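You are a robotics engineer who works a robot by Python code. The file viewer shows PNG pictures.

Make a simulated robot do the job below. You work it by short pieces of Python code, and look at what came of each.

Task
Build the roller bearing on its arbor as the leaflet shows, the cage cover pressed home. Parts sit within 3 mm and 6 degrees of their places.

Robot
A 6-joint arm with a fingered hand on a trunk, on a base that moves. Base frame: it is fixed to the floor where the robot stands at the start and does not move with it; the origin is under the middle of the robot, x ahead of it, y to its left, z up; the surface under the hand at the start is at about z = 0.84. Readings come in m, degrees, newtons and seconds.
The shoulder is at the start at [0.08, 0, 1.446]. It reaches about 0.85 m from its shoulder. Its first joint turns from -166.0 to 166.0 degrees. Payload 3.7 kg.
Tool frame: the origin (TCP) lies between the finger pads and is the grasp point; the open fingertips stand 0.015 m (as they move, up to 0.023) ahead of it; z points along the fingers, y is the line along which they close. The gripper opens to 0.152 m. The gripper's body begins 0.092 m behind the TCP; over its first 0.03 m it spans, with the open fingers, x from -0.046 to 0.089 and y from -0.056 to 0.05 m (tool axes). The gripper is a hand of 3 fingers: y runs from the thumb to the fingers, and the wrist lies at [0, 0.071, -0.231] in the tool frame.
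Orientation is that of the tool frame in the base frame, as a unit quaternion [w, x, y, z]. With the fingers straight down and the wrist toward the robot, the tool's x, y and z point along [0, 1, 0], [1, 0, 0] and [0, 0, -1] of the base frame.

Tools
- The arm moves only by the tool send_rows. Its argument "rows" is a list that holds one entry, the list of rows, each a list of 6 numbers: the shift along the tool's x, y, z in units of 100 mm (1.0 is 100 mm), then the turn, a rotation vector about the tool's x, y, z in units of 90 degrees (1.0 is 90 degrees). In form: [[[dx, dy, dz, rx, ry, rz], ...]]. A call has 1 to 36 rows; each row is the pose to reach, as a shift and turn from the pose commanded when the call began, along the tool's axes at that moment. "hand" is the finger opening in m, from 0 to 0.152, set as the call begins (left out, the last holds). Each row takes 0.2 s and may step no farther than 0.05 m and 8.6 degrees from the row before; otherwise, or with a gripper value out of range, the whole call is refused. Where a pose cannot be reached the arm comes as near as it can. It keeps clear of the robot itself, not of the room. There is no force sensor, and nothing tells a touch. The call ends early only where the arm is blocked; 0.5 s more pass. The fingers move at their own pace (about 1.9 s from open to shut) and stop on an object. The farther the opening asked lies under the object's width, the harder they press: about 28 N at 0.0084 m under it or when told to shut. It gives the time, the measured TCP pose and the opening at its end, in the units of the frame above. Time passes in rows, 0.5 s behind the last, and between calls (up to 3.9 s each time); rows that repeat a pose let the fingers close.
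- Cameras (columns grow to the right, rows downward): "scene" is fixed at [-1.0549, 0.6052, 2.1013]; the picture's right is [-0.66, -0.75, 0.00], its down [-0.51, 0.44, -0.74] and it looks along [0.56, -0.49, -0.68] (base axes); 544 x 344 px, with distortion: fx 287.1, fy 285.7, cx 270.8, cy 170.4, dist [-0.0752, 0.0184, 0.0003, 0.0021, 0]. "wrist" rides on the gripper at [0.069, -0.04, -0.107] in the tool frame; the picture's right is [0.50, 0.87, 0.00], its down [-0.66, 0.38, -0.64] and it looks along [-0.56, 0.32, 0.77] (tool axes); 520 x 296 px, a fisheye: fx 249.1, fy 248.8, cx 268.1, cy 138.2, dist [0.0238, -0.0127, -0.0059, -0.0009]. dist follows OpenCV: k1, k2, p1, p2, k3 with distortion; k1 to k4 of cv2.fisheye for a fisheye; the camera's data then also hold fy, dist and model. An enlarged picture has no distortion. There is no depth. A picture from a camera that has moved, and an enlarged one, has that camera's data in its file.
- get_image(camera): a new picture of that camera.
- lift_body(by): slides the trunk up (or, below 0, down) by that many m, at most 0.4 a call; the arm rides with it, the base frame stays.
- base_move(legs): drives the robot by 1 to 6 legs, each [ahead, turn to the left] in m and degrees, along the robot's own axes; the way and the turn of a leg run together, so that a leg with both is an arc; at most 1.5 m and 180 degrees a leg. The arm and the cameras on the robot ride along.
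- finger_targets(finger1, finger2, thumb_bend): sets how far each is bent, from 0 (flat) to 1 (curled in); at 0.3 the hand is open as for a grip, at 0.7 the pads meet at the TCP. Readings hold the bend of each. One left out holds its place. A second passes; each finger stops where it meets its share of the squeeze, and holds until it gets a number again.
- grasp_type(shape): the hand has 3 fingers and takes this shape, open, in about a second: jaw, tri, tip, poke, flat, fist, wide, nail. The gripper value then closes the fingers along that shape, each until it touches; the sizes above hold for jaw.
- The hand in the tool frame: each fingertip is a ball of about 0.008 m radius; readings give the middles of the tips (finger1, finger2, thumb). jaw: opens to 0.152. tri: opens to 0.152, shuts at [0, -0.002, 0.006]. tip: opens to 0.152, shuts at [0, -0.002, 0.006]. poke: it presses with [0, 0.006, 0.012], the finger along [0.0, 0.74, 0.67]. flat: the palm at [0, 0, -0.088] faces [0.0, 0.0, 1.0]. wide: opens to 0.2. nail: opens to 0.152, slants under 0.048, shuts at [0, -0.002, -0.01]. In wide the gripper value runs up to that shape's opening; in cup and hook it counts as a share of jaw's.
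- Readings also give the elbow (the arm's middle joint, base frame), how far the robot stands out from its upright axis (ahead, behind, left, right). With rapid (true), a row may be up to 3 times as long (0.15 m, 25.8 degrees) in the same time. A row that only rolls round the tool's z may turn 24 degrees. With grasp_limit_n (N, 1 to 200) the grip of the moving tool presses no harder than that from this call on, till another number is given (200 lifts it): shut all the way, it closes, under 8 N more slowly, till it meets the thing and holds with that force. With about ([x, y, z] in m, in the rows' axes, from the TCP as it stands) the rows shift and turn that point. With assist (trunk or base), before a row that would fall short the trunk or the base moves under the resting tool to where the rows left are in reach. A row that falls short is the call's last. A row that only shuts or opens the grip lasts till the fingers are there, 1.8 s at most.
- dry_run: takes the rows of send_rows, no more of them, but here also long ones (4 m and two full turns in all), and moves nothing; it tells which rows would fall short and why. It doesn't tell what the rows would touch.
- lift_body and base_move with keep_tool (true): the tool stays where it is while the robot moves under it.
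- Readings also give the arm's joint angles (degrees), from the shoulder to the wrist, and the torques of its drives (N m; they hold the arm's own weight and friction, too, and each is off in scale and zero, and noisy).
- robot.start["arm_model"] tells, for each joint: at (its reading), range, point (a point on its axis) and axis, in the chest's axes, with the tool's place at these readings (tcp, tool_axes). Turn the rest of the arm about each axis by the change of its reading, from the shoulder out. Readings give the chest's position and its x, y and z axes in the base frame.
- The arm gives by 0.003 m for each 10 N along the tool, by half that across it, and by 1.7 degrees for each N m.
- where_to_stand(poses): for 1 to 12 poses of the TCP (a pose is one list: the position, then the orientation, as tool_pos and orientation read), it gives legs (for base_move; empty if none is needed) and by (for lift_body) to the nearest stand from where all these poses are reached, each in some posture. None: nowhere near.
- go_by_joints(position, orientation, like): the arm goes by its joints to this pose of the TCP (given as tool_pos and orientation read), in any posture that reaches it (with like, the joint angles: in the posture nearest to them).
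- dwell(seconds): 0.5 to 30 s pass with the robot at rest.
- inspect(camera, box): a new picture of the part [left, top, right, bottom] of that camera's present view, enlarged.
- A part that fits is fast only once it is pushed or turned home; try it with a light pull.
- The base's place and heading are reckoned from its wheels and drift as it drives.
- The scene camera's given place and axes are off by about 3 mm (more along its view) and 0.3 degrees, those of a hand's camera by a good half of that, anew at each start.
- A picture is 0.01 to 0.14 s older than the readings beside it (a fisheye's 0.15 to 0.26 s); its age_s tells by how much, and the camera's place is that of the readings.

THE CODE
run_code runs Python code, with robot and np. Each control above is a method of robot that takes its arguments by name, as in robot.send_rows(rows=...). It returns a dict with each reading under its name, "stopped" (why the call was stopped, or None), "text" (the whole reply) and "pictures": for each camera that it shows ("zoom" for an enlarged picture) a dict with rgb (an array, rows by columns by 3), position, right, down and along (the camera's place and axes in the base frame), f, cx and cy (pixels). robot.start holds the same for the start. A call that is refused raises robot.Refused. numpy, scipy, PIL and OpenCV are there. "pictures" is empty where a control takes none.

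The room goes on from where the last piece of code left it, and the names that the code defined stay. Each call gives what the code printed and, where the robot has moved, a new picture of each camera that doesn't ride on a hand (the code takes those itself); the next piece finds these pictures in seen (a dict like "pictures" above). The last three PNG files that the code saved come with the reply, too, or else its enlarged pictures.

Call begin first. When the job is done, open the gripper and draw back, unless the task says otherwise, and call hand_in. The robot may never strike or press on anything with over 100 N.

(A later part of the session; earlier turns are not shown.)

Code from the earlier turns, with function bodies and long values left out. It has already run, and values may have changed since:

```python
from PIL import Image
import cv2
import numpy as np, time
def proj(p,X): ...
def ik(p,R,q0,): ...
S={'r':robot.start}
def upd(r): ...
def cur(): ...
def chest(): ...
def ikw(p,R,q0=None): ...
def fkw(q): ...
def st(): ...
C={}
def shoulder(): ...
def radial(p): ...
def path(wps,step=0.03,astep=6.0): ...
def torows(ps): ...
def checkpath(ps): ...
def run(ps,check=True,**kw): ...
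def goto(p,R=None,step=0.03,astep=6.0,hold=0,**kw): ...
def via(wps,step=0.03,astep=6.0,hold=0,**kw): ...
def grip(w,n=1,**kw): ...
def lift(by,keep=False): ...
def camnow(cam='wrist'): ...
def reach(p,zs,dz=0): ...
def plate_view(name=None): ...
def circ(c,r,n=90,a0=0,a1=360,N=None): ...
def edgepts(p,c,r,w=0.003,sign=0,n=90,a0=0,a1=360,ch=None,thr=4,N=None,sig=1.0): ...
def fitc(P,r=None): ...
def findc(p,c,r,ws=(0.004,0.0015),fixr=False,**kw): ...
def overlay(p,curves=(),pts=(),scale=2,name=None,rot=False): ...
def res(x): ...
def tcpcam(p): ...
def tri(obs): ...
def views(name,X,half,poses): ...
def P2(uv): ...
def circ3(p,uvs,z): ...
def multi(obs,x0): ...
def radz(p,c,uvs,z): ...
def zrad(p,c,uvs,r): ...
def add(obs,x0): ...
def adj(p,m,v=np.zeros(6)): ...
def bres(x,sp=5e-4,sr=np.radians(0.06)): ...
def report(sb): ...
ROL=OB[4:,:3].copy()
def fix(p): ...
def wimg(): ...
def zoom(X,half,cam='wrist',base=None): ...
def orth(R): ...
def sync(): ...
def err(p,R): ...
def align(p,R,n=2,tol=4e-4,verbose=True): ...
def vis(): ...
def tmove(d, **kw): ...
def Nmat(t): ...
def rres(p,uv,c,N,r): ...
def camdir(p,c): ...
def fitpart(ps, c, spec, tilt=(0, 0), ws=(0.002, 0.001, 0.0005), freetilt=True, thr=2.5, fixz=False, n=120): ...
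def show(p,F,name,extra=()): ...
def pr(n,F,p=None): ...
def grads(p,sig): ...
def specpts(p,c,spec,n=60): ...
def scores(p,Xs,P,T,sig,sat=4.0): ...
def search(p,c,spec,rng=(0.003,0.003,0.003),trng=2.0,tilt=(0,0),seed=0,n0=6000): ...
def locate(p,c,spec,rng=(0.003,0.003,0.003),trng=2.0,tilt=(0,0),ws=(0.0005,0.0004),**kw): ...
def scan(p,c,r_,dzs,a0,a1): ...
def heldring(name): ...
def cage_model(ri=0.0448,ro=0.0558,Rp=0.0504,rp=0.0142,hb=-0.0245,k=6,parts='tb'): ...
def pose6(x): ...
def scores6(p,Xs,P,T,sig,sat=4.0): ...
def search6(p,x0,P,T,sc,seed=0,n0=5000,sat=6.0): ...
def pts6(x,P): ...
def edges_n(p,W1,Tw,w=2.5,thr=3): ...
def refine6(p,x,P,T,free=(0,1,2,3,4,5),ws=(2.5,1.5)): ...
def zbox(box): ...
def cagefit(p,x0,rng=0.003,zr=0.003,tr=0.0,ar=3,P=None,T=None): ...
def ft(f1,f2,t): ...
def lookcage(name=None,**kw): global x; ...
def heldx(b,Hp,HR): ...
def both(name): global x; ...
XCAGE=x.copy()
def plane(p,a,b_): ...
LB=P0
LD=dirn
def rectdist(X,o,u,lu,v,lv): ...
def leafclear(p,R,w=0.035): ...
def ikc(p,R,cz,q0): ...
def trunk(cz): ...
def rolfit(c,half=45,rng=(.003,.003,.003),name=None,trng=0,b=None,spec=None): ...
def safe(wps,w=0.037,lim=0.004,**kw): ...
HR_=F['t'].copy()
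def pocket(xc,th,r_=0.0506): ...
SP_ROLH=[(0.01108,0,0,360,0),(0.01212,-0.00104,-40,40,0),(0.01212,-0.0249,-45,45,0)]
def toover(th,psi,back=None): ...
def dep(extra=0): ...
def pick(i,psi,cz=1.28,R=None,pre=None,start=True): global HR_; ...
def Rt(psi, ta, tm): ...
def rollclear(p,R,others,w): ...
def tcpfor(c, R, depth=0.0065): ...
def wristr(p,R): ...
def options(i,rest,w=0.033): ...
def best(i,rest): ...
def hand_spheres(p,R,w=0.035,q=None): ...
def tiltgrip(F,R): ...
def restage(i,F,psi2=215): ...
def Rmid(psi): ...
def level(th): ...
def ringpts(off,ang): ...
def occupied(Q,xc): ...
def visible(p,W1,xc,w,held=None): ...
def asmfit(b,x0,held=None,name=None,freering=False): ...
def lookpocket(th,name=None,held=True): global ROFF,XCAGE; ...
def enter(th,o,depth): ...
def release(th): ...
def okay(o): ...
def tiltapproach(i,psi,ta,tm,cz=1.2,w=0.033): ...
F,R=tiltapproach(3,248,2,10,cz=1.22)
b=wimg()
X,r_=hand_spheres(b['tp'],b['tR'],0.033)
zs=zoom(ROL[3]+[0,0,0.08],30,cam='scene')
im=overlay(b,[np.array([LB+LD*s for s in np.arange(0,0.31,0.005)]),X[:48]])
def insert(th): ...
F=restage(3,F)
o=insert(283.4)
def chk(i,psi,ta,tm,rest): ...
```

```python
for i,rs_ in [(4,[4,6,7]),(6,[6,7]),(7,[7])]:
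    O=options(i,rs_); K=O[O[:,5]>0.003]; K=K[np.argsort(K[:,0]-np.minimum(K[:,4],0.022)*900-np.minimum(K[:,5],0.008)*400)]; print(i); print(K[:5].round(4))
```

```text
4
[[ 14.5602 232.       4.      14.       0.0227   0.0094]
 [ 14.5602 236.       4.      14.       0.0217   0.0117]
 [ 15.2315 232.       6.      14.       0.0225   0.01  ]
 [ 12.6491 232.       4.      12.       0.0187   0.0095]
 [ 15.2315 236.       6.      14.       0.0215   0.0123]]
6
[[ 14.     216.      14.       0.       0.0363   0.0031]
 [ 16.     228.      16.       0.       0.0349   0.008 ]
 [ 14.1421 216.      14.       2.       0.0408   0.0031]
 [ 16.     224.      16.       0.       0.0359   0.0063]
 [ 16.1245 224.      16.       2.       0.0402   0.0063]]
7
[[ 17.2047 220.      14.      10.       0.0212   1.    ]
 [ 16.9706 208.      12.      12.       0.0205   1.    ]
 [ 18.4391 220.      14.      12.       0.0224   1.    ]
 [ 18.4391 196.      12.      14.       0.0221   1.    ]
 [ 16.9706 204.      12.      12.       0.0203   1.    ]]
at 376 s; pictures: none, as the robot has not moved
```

```python
chk(4,232,4,12,[4,6,7])
F,R=tiltapproach(4,232,4,12,cz=1.2)
F=tiltgrip(F,R); F=restage(4,F)
toover(193.4,253); level(193.4); o=insert(193.4)
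if okay(o): release(193.4)
```

```text
leaf 0.0178 rollers 0.0095 wrist 0.591
t 387.2 p [0.8391 0.2854 0.8993] yaw -128.9 z-axis [ 0.0183  0.2229 -0.9747] open 0.0331 q [12.2, 67.3, 0.0, 32.5, 42.8, -70.9, 129.9] stopped None
roller s0.95 c [837.9  295.28 872.93] tilt [0. 0.] err 0.029 n 179 in tool [-3.66 -0.52 26.46]
roller s0.96 c [838.29 295.42 873.34] tilt [0. 0.] err 0.030 n 181 in tool [ 1.96  1.86 17.64]
roller s0.97 c [838.13 296.18 871.95] tilt [0. 0.] err 0.024 n 176 in tool [-1.29 -1.16 -2.14]
off [-0.4399 -0.1187 -0.4787]
0.0204 [[0.0152, 0.0094, 0.006], [-0.0148, 0.0085, 0.006], [0.0004, -0.0187, 0.006]]
roller s0.91 c [838.78 295.81 872.72] tilt [ 0.4 -0.2] err 0.024 n 164 in tool [-0.63 -1.64 -3.32]
roller s0.92 c [839.53 293.5  883.92] tilt [ 0.9  -0.52] err 0.029 n 165 in tool [-0.59 -1.59 -3.24]
roller s0.92 c [789.44 225.47 878.97] tilt [ 1.04 -0.32] err 0.022 n 164 in tool [-0.52 -1.59 -3.32]
roller s0.98 c [789.13 228.06 872.1 ] tilt [0. 0.] err 0.027 n 183 in tool [-0.6  -2.03 27.08]
roller s0.98 c [788.7  227.44 872.26] tilt [-0.  0.] err 0.025 n 183 in tool [ 0.89  0.82 13.86]
roller s0.98 c [789.22 228.25 872.44] tilt [-0.  0.] err 0.028 n 183 in tool [-1.38 -0.17  0.03]
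0.0196 [[0.014, 0.0094, 0.0061], [-0.0159, 0.0087, 0.0063], [0.0005, -0.0183, 0.0059]]
roller s0.90 c [789.   226.14 883.48] tilt [-0.19  0.31] err 0.022 n 166 in tool [-0.02 -0.06 -0.94]
roller s0.87 c [441.39 270.35 931.8 ] tilt [ 0.24 -0.66] err 0.021 n 153 in tool [ 0.1  -0.13 -1.37]
asm [489.84 282.07 891.04] ang 13.61 s 0.73 err 0.23 ok 0.68 n 529 ring off [0.76 0.38 6.6 ]
   roller bottom - pocket mouth [ 1.03  0.29 14.86]
roller s0.87 c [441.39 270.35 931.79] tilt [ 0.24 -0.66] err 0.020 n 153 in tool [ 0.1  -0.13 -1.36]
asm [489.84 282.07 891.03] ang 13.61 s 0.73 err 0.23 ok 0.68 n 530 ring off [0.76 0.38 6.6 ]
   roller bottom - pocket mouth [ 1.02  0.3  14.87]
roller s0.88 c [440.71 271.47 924.2 ] tilt [ 0.2  -0.66] err 0.023 n 155 in tool [ 0.09 -0.12 -1.36]
asm [490.04 282.88 889.57] ang 13.48 s 0.68 err 0.23 ok 0.63 n 498 ring off [0.76 0.38 6.6 ]
   roller bottom - pocket mouth [0.18 0.48 8.73]
roller s0.87 c [441.01 270.38 915.99] tilt [ 0.33 -0.52] err 0.020 n 148 in tool [ 0.11 -0.11 -1.33]
asm [489.93 283.31 889.09] ang 13.63 s 0.62 err 0.24 ok 0.58 n 484 ring off [0.76 0.38 6.6 ]
   roller bottom - pocket mouth [ 0.49 -0.85  1.  ]
roller s0.89 c [440.08 269.64 914.88] tilt [-0.35 -0.29] err 0.020 n 158 in tool [ 0.1  -0.24 -1.19]
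asm [490.35 282.56 888.36] ang 13.61 s 0.62 err 0.26 ok 0.57 n 492 ring off [0.76 0.38 6.6 ]
   roller bottom - pocket mouth [-0.96 -1.18  0.63]
roller s0.88 c [441.1  271.19 916.35] tilt [-0.63 -0.46] err 0.022 n 149 in tool [ 0.08 -0.24 -1.25]
asm [490.27 282.92 889.4 ] ang 13.69 s 0.62 err 0.24 ok 0.58 n 486 ring off [0.76 0.38 6.6 ]
   roller bottom - pocket mouth [ 0.21 -0.05  1.05]
roller s0.79 c [440.22 269.72 911.06] tilt [-0.84 -0.45] err 0.023 n 134 in tool [ 0.03 -0.24 -1.23]
asm [490.06 281.96 888.92] ang 13.61 s 0.59 err 0.26 ok 0.54 n 470 ring off [0.76 0.38 6.6 ]
   roller bottom - pocket mouth [-0.45 -0.71 -3.76]
roller s0.76 c [442.94 271.39 910.17] tilt [ 0.48 -2.66] err 0.071 n 140 in tool [ 1.59 -1.36 -3.84]
asm [490.75 283.   889.51] ang 13.62 s 0.59 err 0.23 ok 0.54 n 457 ring off [0.76 0.38 6.6 ]
   roller bottom - pocket mouth [ 2.57  0.52 -5.21]
in: 5.2 mm
at 425 s; pictures: scene, b.png, c.png, a.png
```

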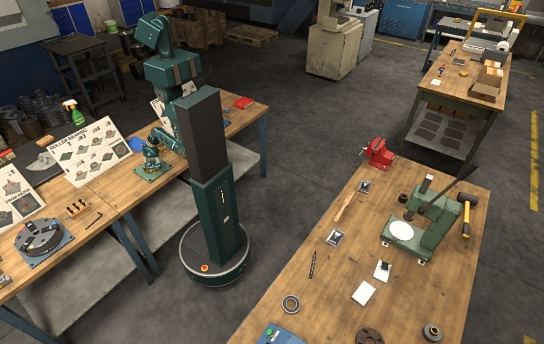

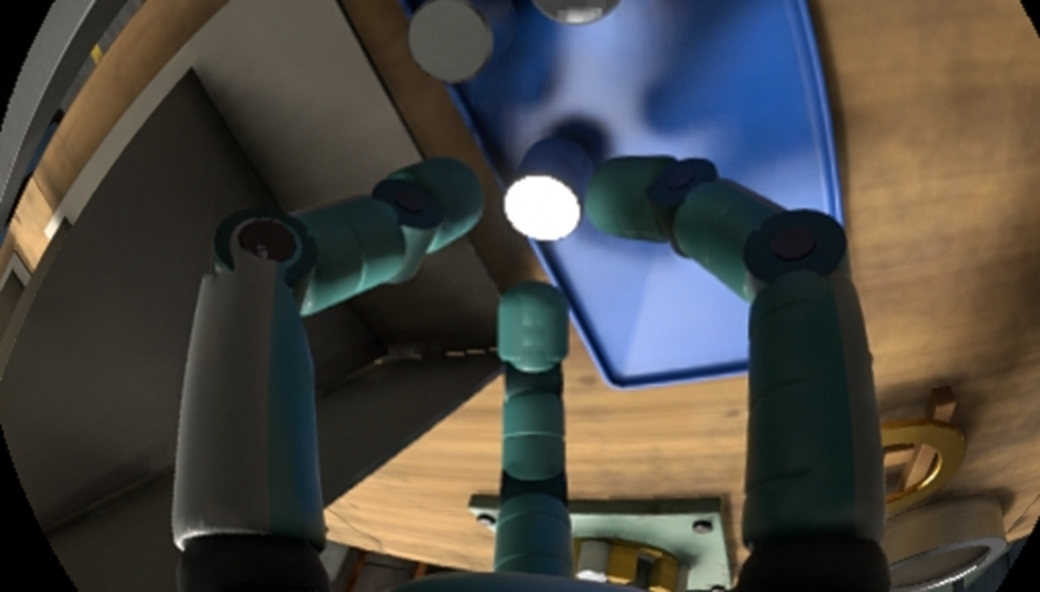

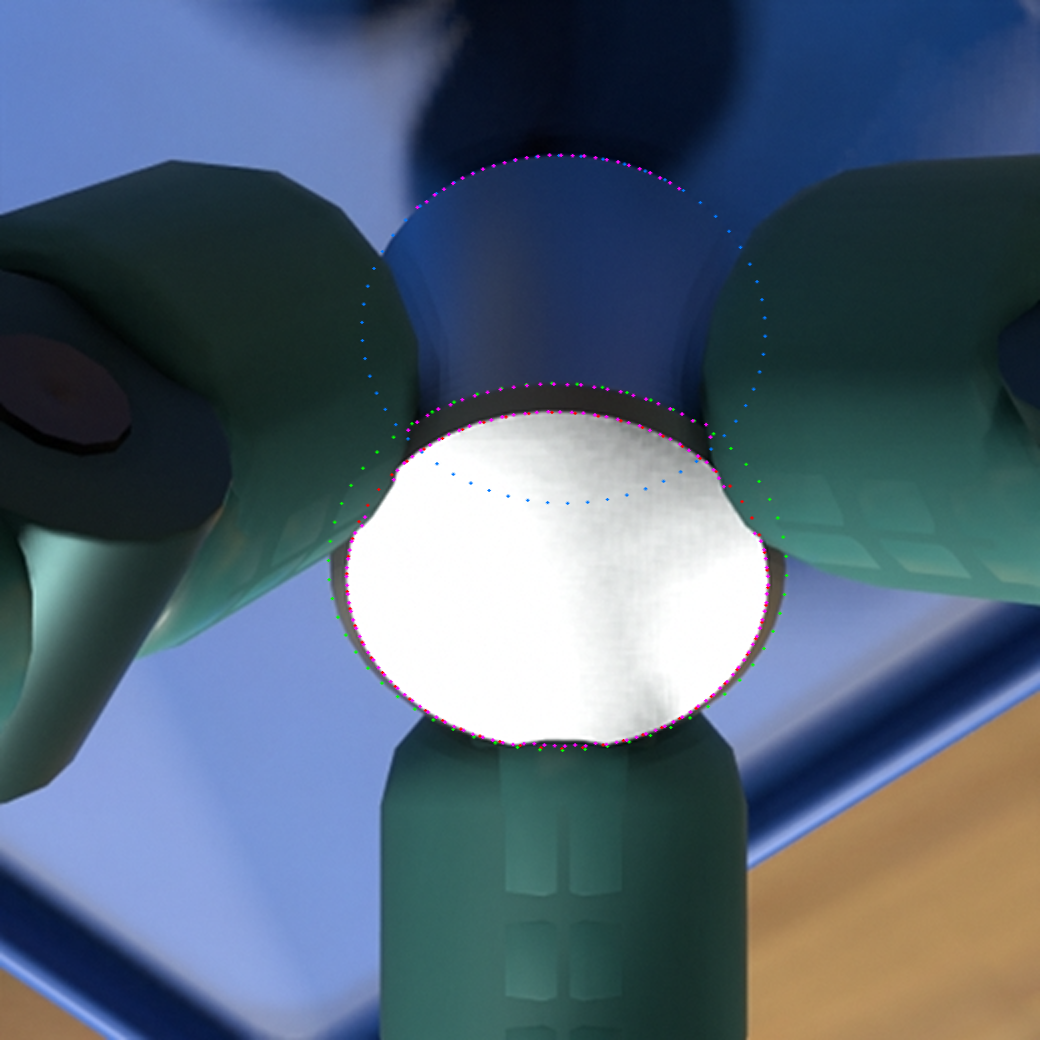

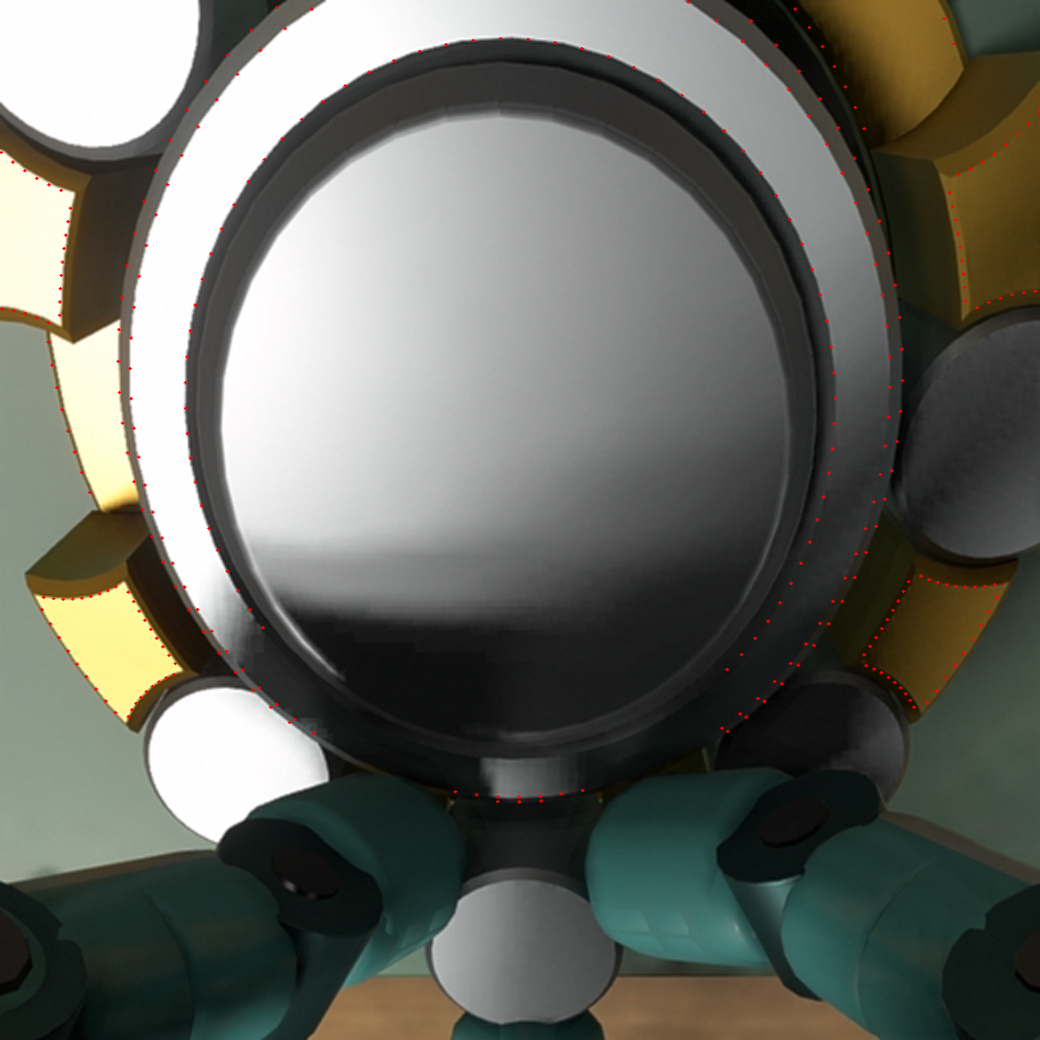

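```python
b=wimg(); g=b['tp']+b['tR']@HR_
F=rolfit(g,half=50,b=b,name='a.png',trng=0,spec=SP_ROLH[:2]); bot=F['c']-[0,0,0.0259]
xc,_,_=asmfit(b,XCAGE,F['c']); d=bot-pocket(xc,193.4); print(d*1e3, S['r']['fingertips'])
if d[2]<-0.005 and np.hypot(*d[:2])<0.0012: release(193.4)
```

```text
roller s0.86 c [440.9  270.71 907.3 ] tilt [-0. -0.] err 0.037 n 125 in tool [-0.16 -0.09 -0.97]
asm [490.75 283.   889.51] ang 13.62 s 0.60 err 0.25 ok 0.55 n 457 ring off [0.76 0.38 6.6 ]
[-0.676  -0.376  -8.1128] [[0.0146, 0.0088, 0.0049], [-0.0147, 0.0089, 0.0062], [0.0005, -0.0183, 0.0059]]
asm [490.22 281.75 890.51] ang 13.65 s 0.78 err 0.27 ok 0.74 n 591 ring off [0.53 0.58 6.6 ]
roller s0.97 c [440.34 269.35 889.68] tilt [-0.  0.] err 0.014 n 180 in tool [ 0.71  1.26 62.17]
SEATED roller top - pocket mouth [-0.7  -0.46 -0.82]
at 428 s; pictures: scene, a.png, b.png
```

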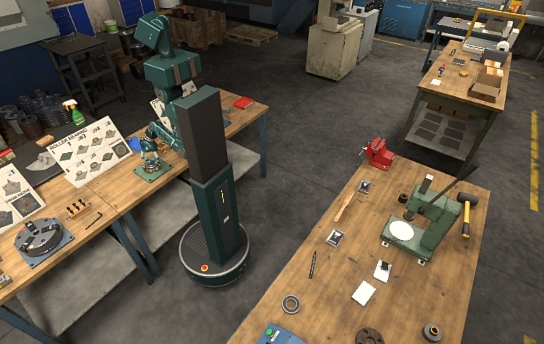

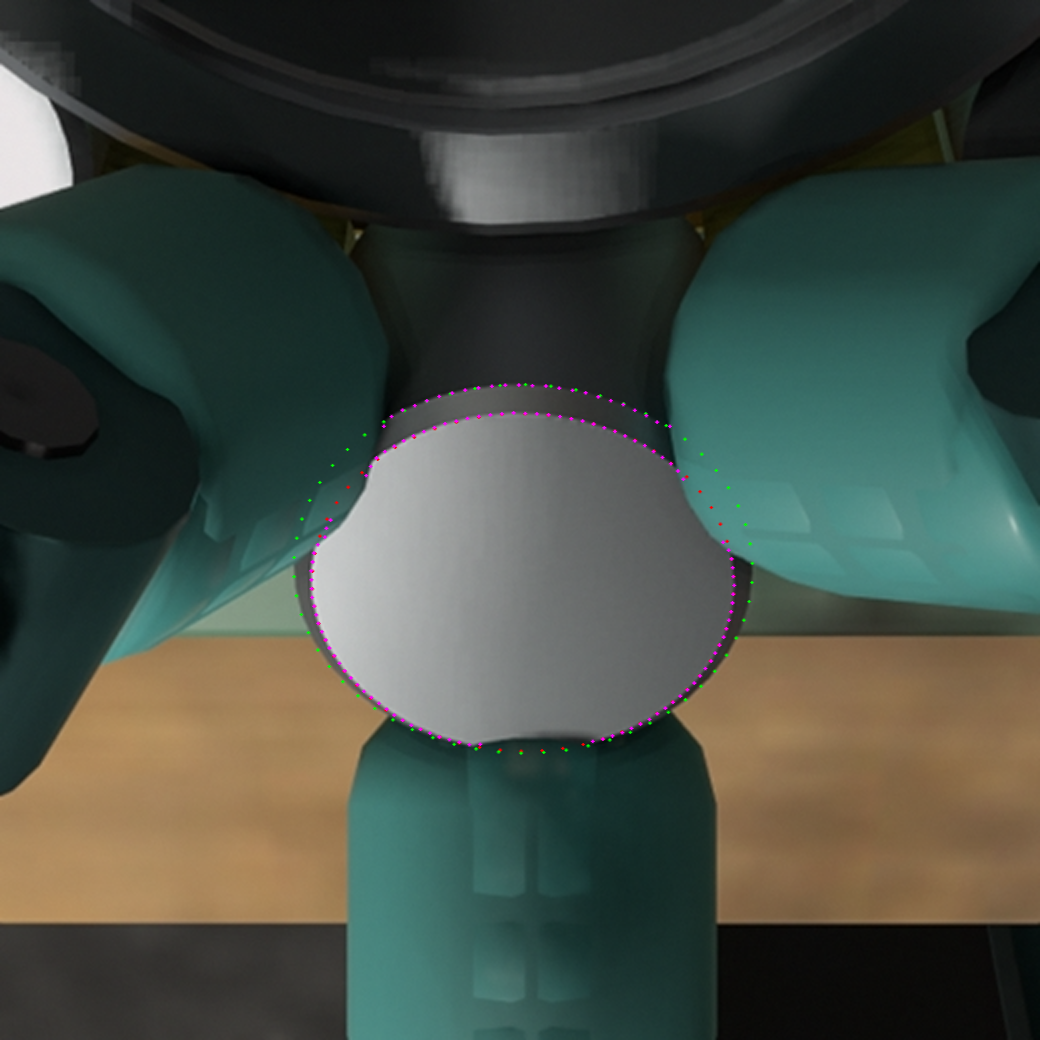

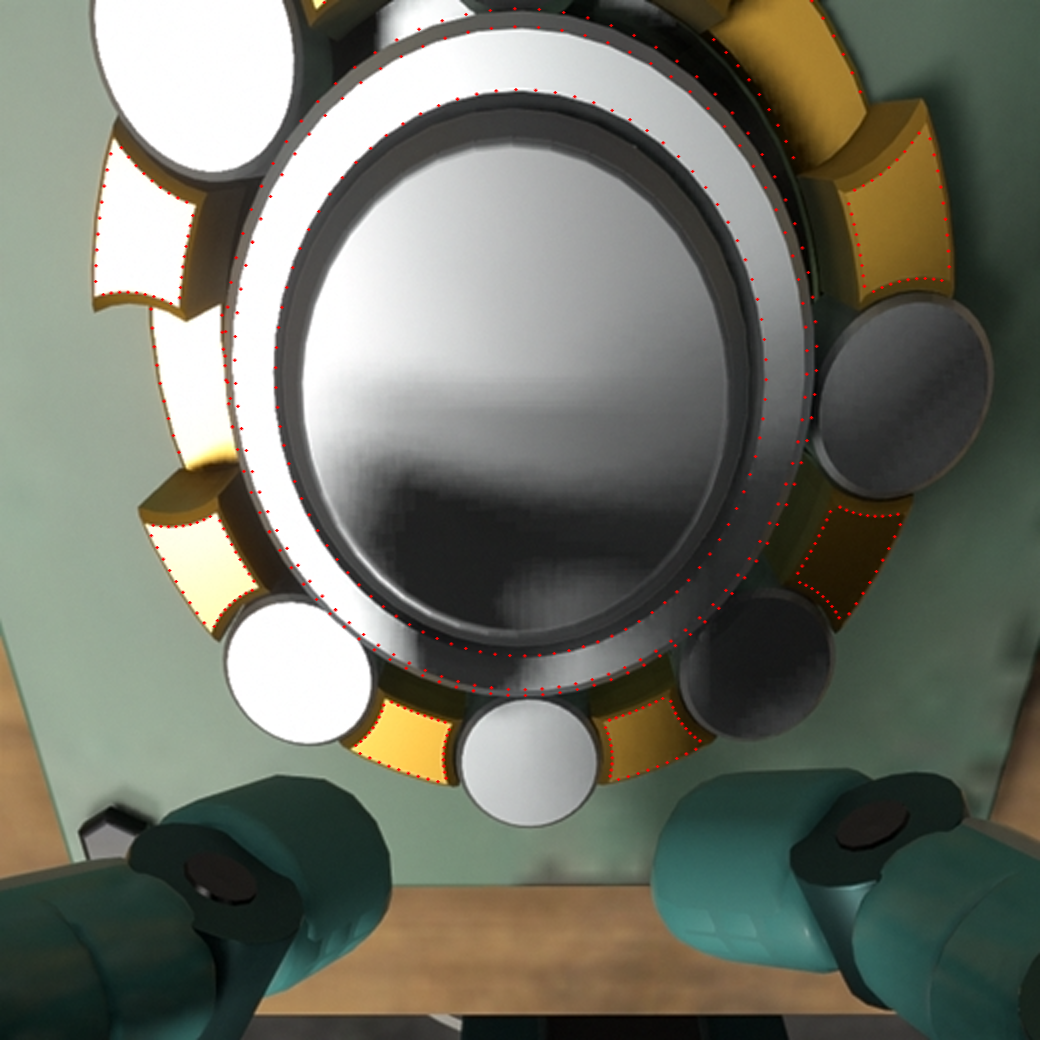

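```python
chk(6,222,15,0,[6,7])
F,R=tiltapproach(6,222,15,0,cz=1.19)
F=tiltgrip(F,R)
```

```text
leaf 0.0361 rollers 0.0056 wrist 0.595
t 440.0 p [0.904  0.2688 0.9013] yaw -137.7 z-axis [ 0.2479  0.0625 -0.9668] open 0.0339 q [9.6, 70.5, 0.0, 26.4, 31.3, -52.0, 131.9] stopped None
roller s0.94 c [900.79 278.39 872.58] tilt [0. 0.] err 0.030 n 181 in tool [-11.38   2.08  26.79]
roller s0.94 c [901.44 280.   873.72] tilt [-0.  0.] err 0.016 n 170 in tool [-0.64  3.21 15.59]
roller s0.97 c [900.15 280.07 873.23] tilt [0. 0.] err 0.017 n 181 in tool [ 0.68 -2.45 -3.73]
off [-0.2209  0.4768  0.6581]
0.0251 [[0.0166, 0.0089, 0.0046], [-0.016, 0.0086, 0.0057], [0.0, -0.0181, 0.0049]]
roller s0.92 c [901.26 277.88 874.65] tilt [-1.3  -2.24] err 0.018 n 168 in tool [ 1.1  -1.64 -5.2 ]
roller s0.88 c [899.66 278.73 880.82] tilt [-0.73 -4.52] err 0.022 n 154 in tool [ 1.03 -1.26 -4.95]
at 445 s; pictures: scene, b.png, a.png, c.png
```

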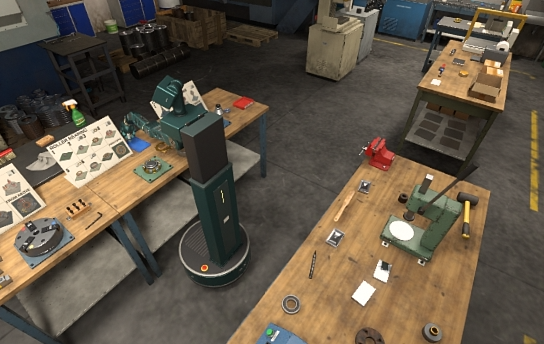

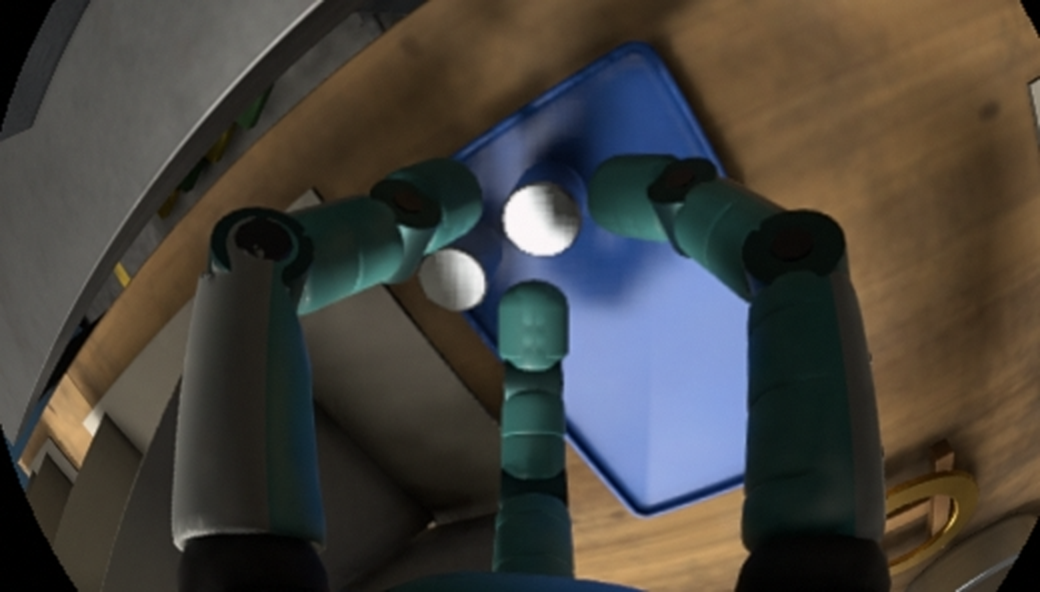

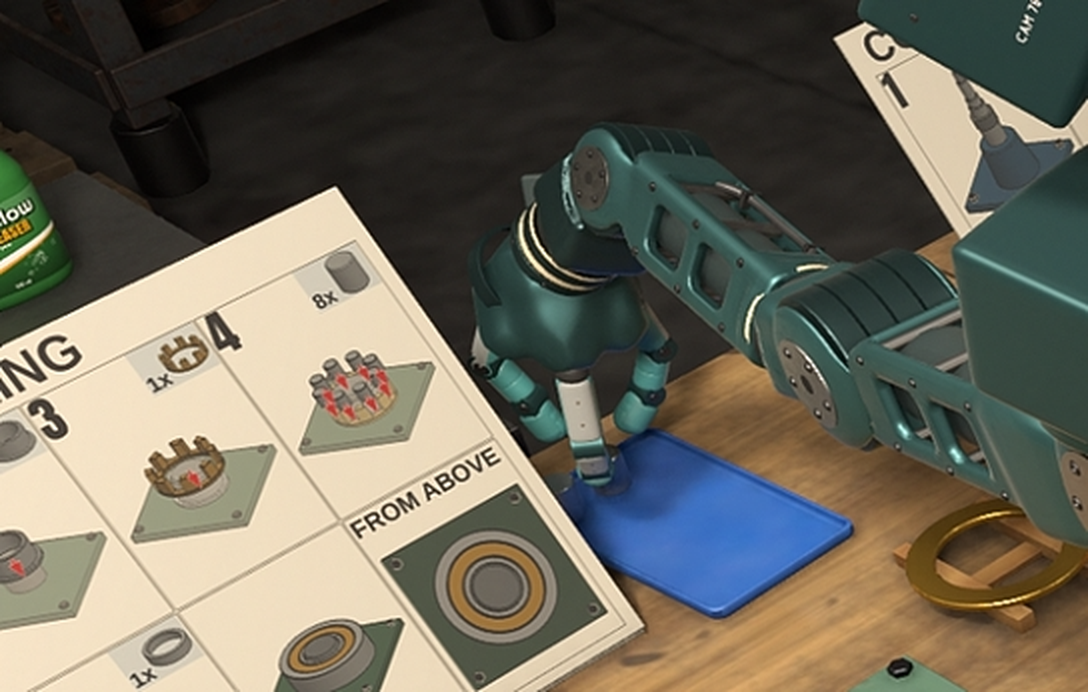

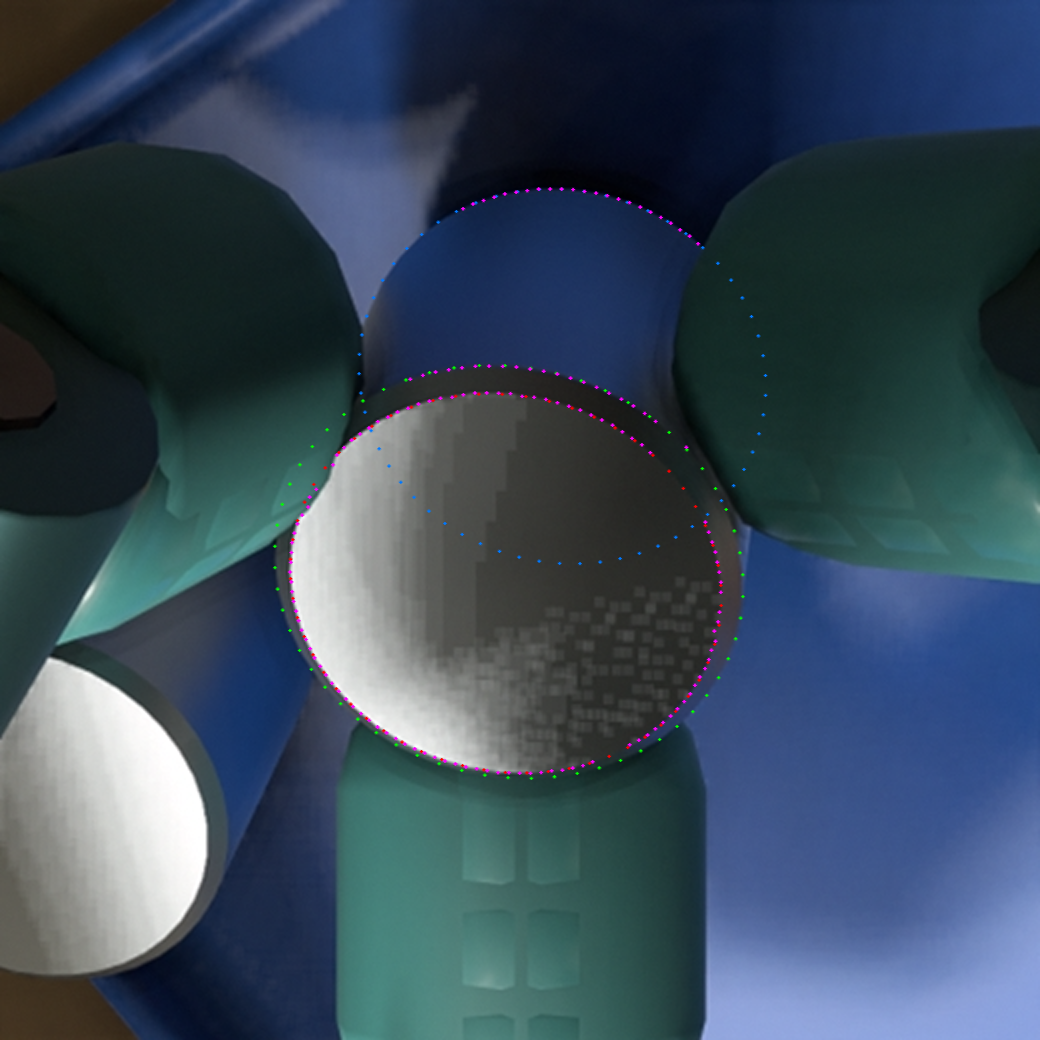

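```python
F=restage(6,F)
toover(328.4,268); level(328.4); o=insert(328.4)
if okay(o): release(328.4)
```

```text
roller s0.90 c [790.7  226.51 879.63] tilt [ 0.62 -4.84] err 0.019 n 164 in tool [ 1.11 -1.22 -4.94]
roller s0.98 c [790.6  227.34 872.58] tilt [0. 0.] err 0.028 n 183 in tool [-1.33 -0.58 27.73]
roller s0.98 c [791.65 227.9  874.19] tilt [-0.  0.] err 0.024 n 183 in tool [ 1.06  0.58 15.25]
roller s0.98 c [789.75 226.68 871.85] tilt [-0.  0.] err 0.027 n 183 in tool [ 1.87  0.45 -0.64]
0.0225 [[0.0162, 0.0094, 0.0043], [-0.015, 0.0096, 0.0057], [0.0006, -0.0177, 0.006]]
roller s0.89 c [790.52 226.43 883.38] tilt [-0.1   0.18] err 0.023 n 159 in tool [ 1.5  -0.36 -1.41]
roller s0.77 c [535.55 256.25 930.72] tilt [-0.38 -0.11] err 0.023 n 146 in tool [ 1.68 -0.56 -1.31]
asm [490.5  282.93 890.46] ang 13.63 s 0.85 err 0.22 ok 0.79 n 225 ring off [0.53 0.58 6.6 ]
   roller bottom - pocket mouth [ 1.89 -0.51 14.36]
roller s0.76 c [535.54 256.25 930.72] tilt [-0.38 -0.11] err 0.023 n 142 in tool [ 1.68 -0.55 -1.31]
asm [490.5  282.93 890.47] ang 13.63 s 0.85 err 0.23 ok 0.79 n 225 ring off [0.53 0.58 6.6 ]
   roller bottom - pocket mouth [ 1.89 -0.51 14.35]
roller s0.76 c [532.88 256.41 925.03] tilt [-0.38 -0.13] err 0.020 n 145 in tool [ 1.56 -0.62 -1.29]
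asm [490.53 283.26 889.92] ang 13.65 s 0.83 err 0.24 ok 0.79 n 216 ring off [0.53 0.58 6.6 ]
   roller bottom - pocket mouth [-0.8  -0.7   9.21]
roller s0.76 c [532.66 257.64 922.54] tilt [-0.44 -0.28] err 0.023 n 143 in tool [ 1.56 -0.63 -1.29]
asm [489.5  283.73 889.35] ang 13.57 s 0.84 err 0.23 ok 0.82 n 207 ring off [0.53 0.58 6.6 ]
   roller bottom - pocket mouth [0.11 0.1  7.29]
roller s0.77 c [532.5  257.77 919.47] tilt [-0.59 -0.49] err 0.022 n 144 in tool [ 1.62 -0.62 -1.39]
asm [489.02 283.71 890.63] ang 13.72 s 0.85 err 0.21 ok 0.81 n 194 ring off [0.53 0.58 6.6 ]
   roller bottom - pocket mouth [0.45 0.07 2.94]
roller s0.78 c [533.08 257.87 913.49] tilt [-0.73 -0.83] err 0.027 n 148 in tool [ 1.53 -0.62 -1.33]
asm [490.72 284.1  891.71] ang 13.67 s 0.85 err 0.24 ok 0.81 n 176 ring off [0.53 0.58 6.6 ]
   roller bottom - pocket mouth [-0.48 -0.25 -4.12]
roller s0.76 c [532.19 257.71 909.16] tilt [-0.63 -1.67] err 0.026 n 138 in tool [ 1.71 -0.48 -1.34]
asm [490.24 284.04 889.68] ang 13.63 s 0.85 err 0.25 ok 0.82 n 170 ring off [0.53 0.58 6.6 ]
   roller bottom - pocket mouth [-0.5  -0.28 -6.4 ]
in: 6.4 mm
asm [490.08 282.9  890.89] ang 13.66 s 0.89 err 0.25 ok 0.80 n 382 ring off [0.8  0.69 6.6 ]
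roller s0.98 c [533.56 255.86 889.2 ] tilt [-0.  0.] err 0.015 n 182 in tool [ 2.17 -0.1  62.42]
SEATED roller top - pocket mouth [ 0.17 -0.65 -1.68]
at 481 s; pictures: scene, c.png, a.png, b.png
```

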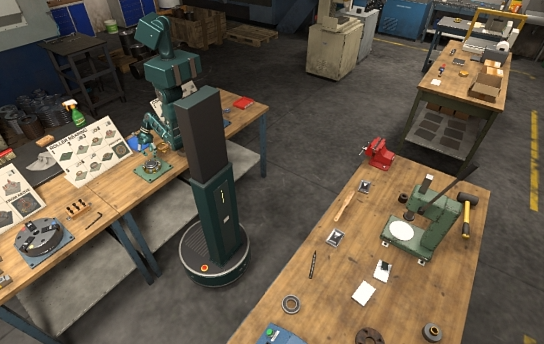

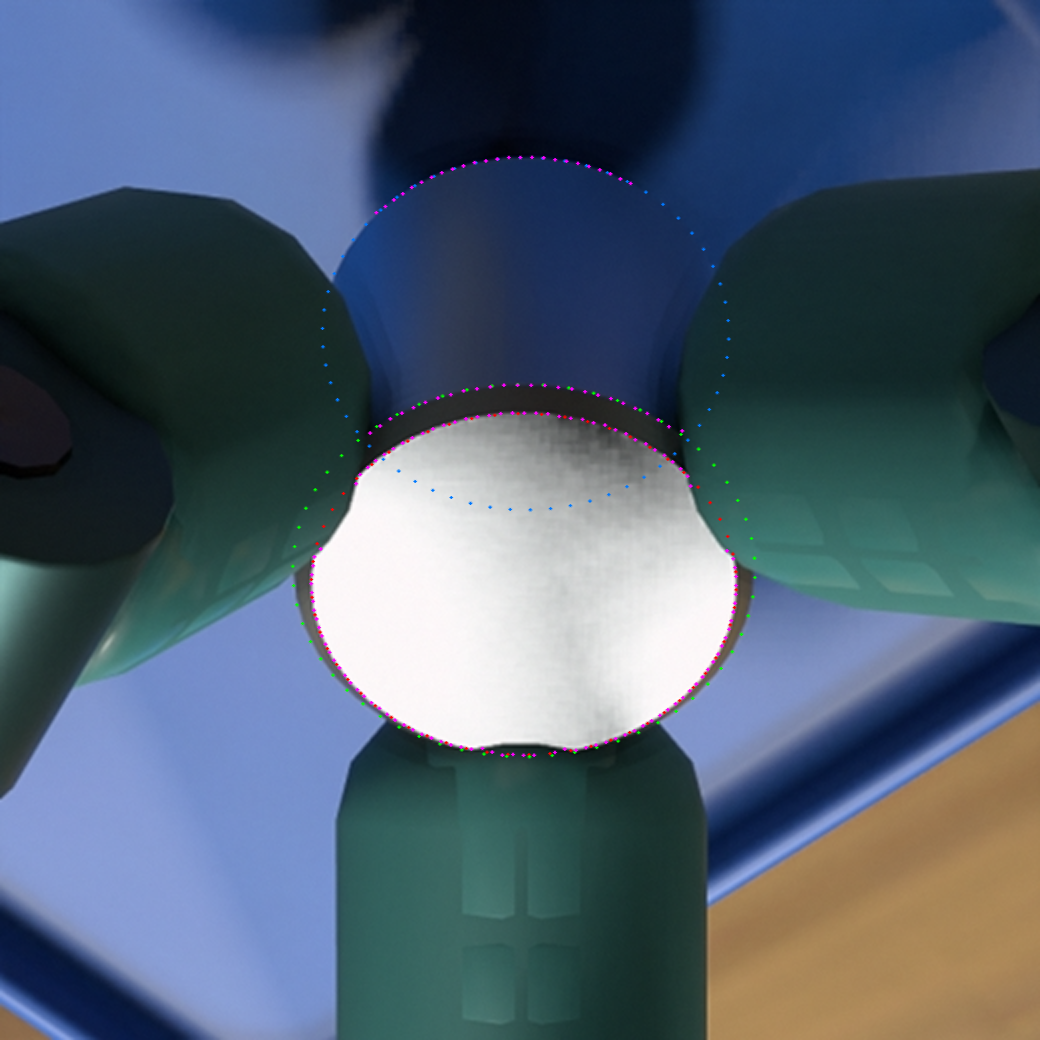

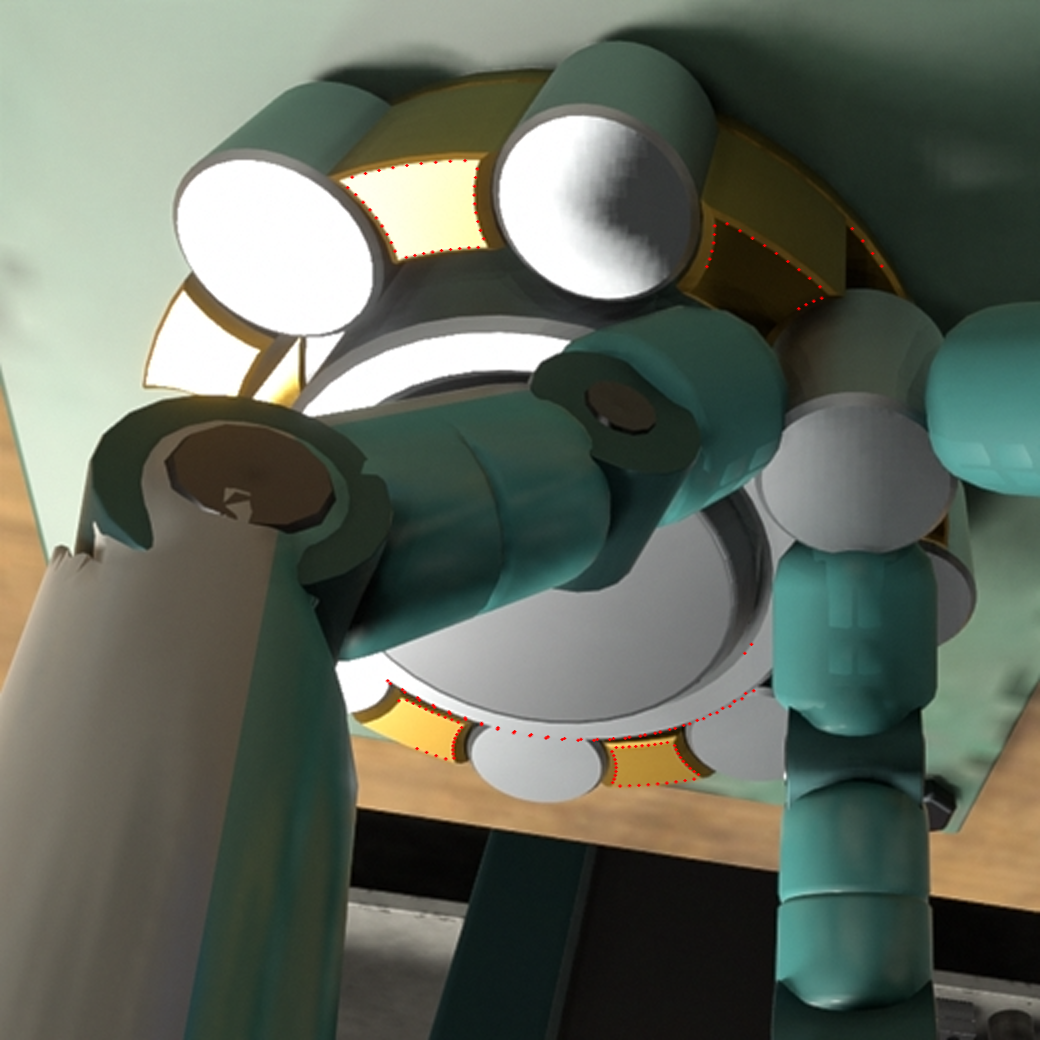

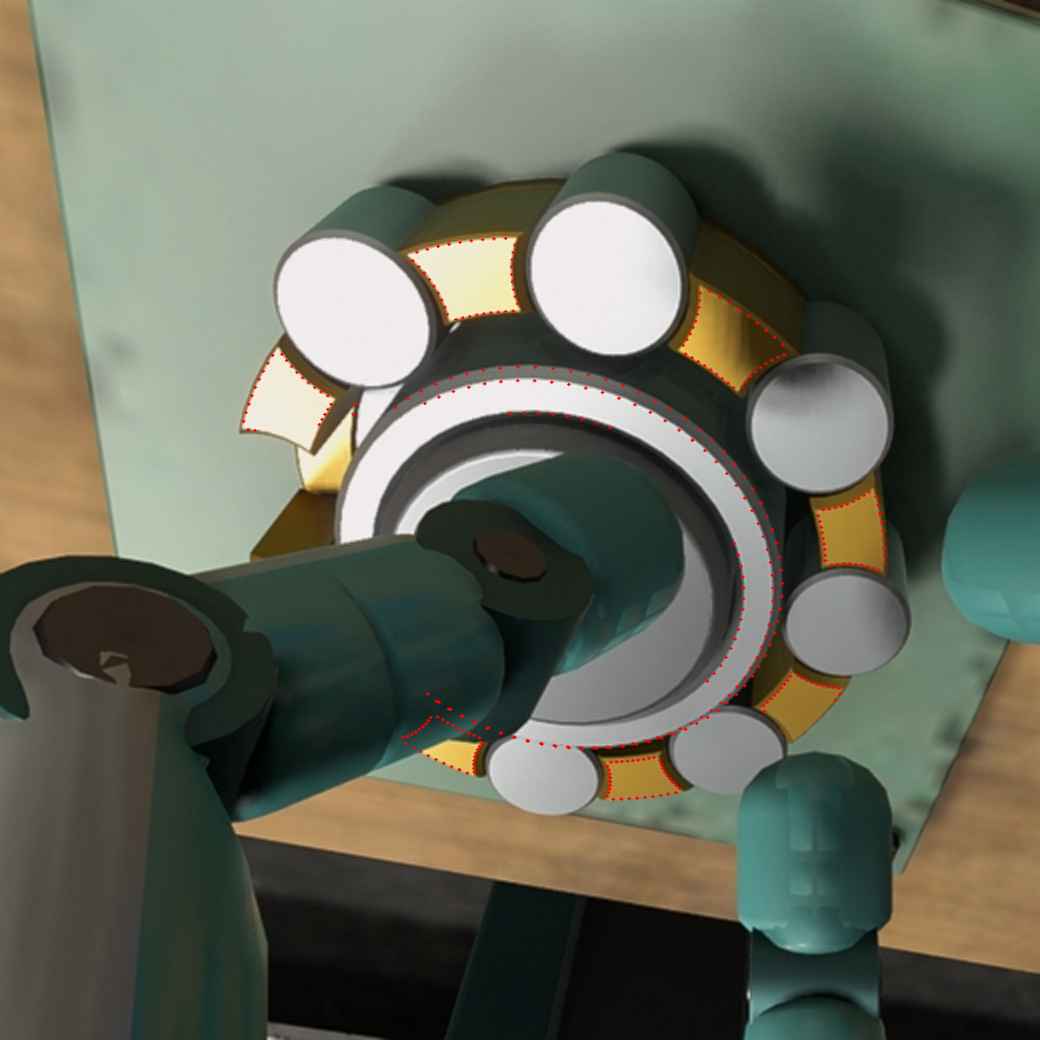

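```python
chk(7,212,12.5,10,[7])
F,R=tiltapproach(7,212,12.5,10,cz=1.19)
F=tiltgrip(F,R)
```

```text
leaf 0.0195 rollers 1.0000 wrist 0.597
t 493.2 p [0.892  0.304  0.8973] yaw -148.8 z-axis [ 0.1611  0.2165 -0.9629] open 0.0329 q [8.6, 73.3, 0.0, 18.5, 34.9, -46.6, 142.9] stopped None
roller s0.97 c [888.64 314.01 873.38] tilt [0. 0.] err 0.023 n 179 in tool [-6.87  4.56 24.75]
roller s0.98 c [889.03 312.37 872.64] tilt [-0.  0.] err 0.019 n 181 in tool [ 1.4   1.3  16.53]
roller s0.97 c [889.9  312.12 873.71] tilt [-0.  0.] err 0.023 n 182 in tool [-0.02 -3.81 -3.3 ]
off [ 1.622  -0.1133  0.1521]
Traceback (most recent call last):
  File "code87", line 4, in <module>
    F=tiltgrip(F,R)
  File "code72", line 9, in tiltgrip
    if np.abs(e[:2]).max()>0.0012: goto(C['p']+e*0.8,hold=2)
                                   ~~~~^^^^^^^^^^^^^^^^^^^^^
  File "code10", line 45, in goto
    return run(ps,**kw)
  File "code10", line 34, in run
    if not ok: raise RuntimeError('unreachable %s'%(info,))
               ^^^^^^^^^^^^^^^^^^^^^^^^^^^^^^^^^^^^^^^^^^^^
RuntimeError: unreachable (0, array([0.8907, 0.3117, 0.8706]), array([  8.,  73.,   0.,  14.,  38., -41., 139.]), np.float64(0.005729505202471363))
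at 496 s; pictures: scene, b.png, a.png
```

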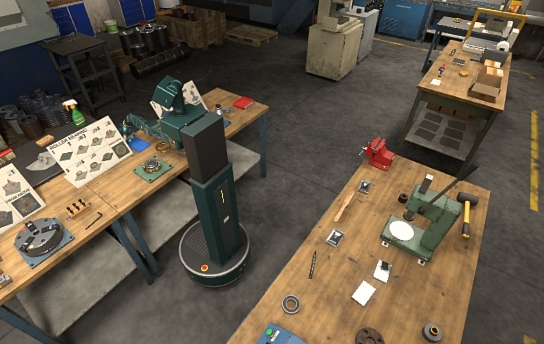

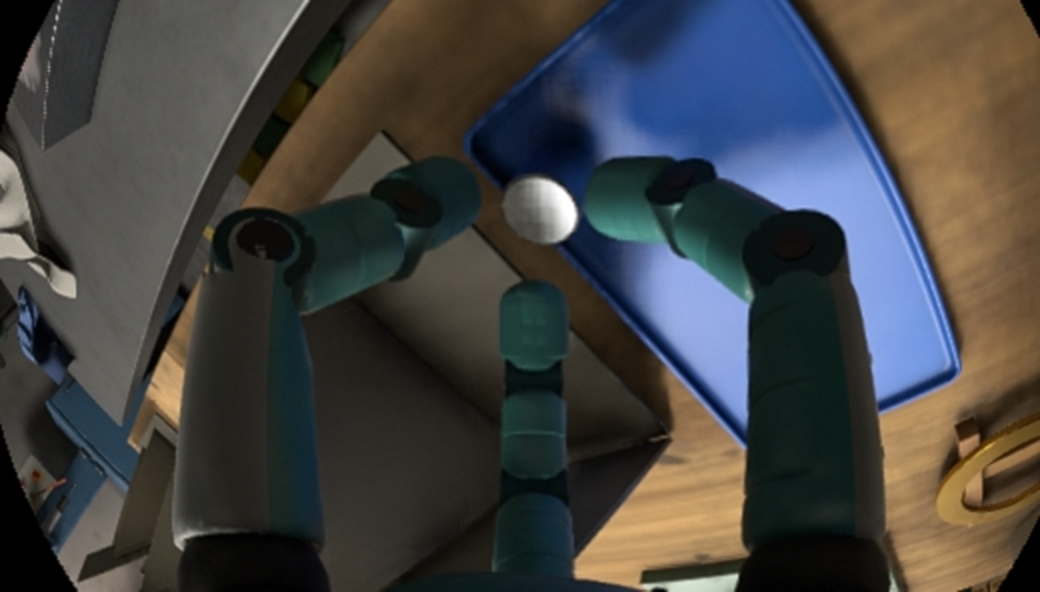

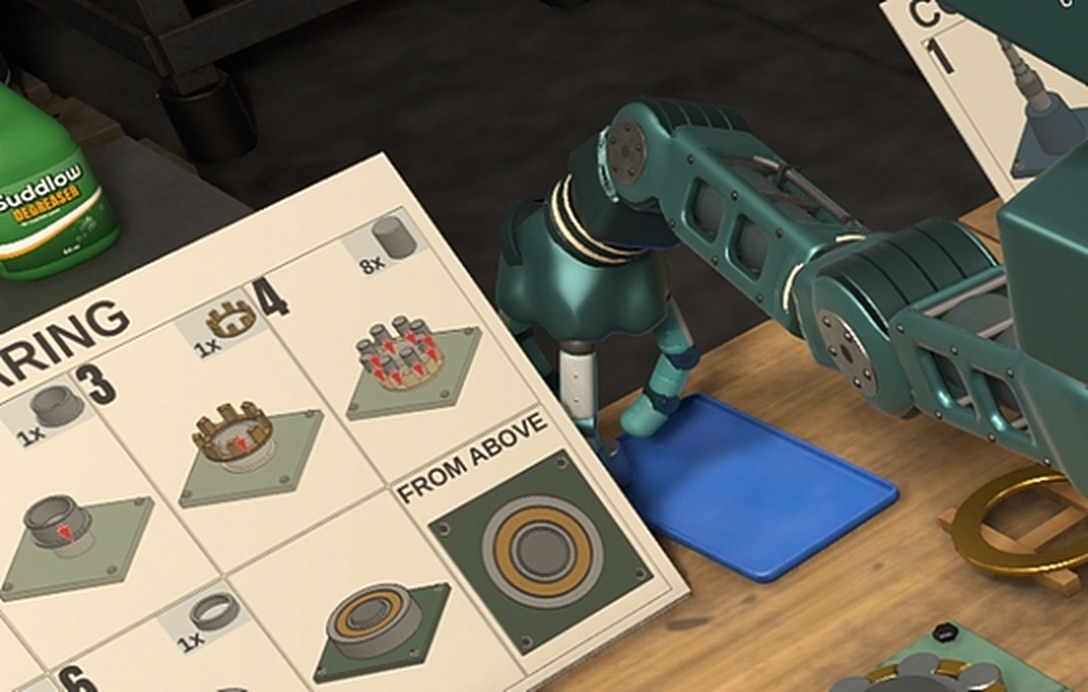

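```python
r=grip(0.012,n=2,grasp_limit_n=8); print(r['opening'],r['fingertips']); assert 0.018<r['opening']<0.028
F=rolfit(ROL[7]+[-0.002,-0.002,0],half=50,trng=8,spec=SP_ROLH)
goto(C['p']+[-0.002,-0.001,0.008],step=0.004,hold=2,check=False)
F=rolfit(F['c']+[-0.002,-0.001,0.008],half=50,name='c.png',trng=9,spec=SP_ROLH)
```

```text
0.023 [[0.0159, 0.0089, 0.0061], [-0.0162, 0.0099, 0.0059], [0.0002, -0.018, 0.0048]]
roller s0.90 c [887.2  310.11 875.18] tilt [ 2.53 -1.73] err 0.019 n 161 in tool [ 0.29 -0.82 -5.75]
roller s0.92 c [885.49 311.64 882.21] tilt [ 3.11 -2.51] err 0.025 n 166 in tool [ 0.41 -0.86 -5.71]
at 498 s; pictures: scene, c.png
```

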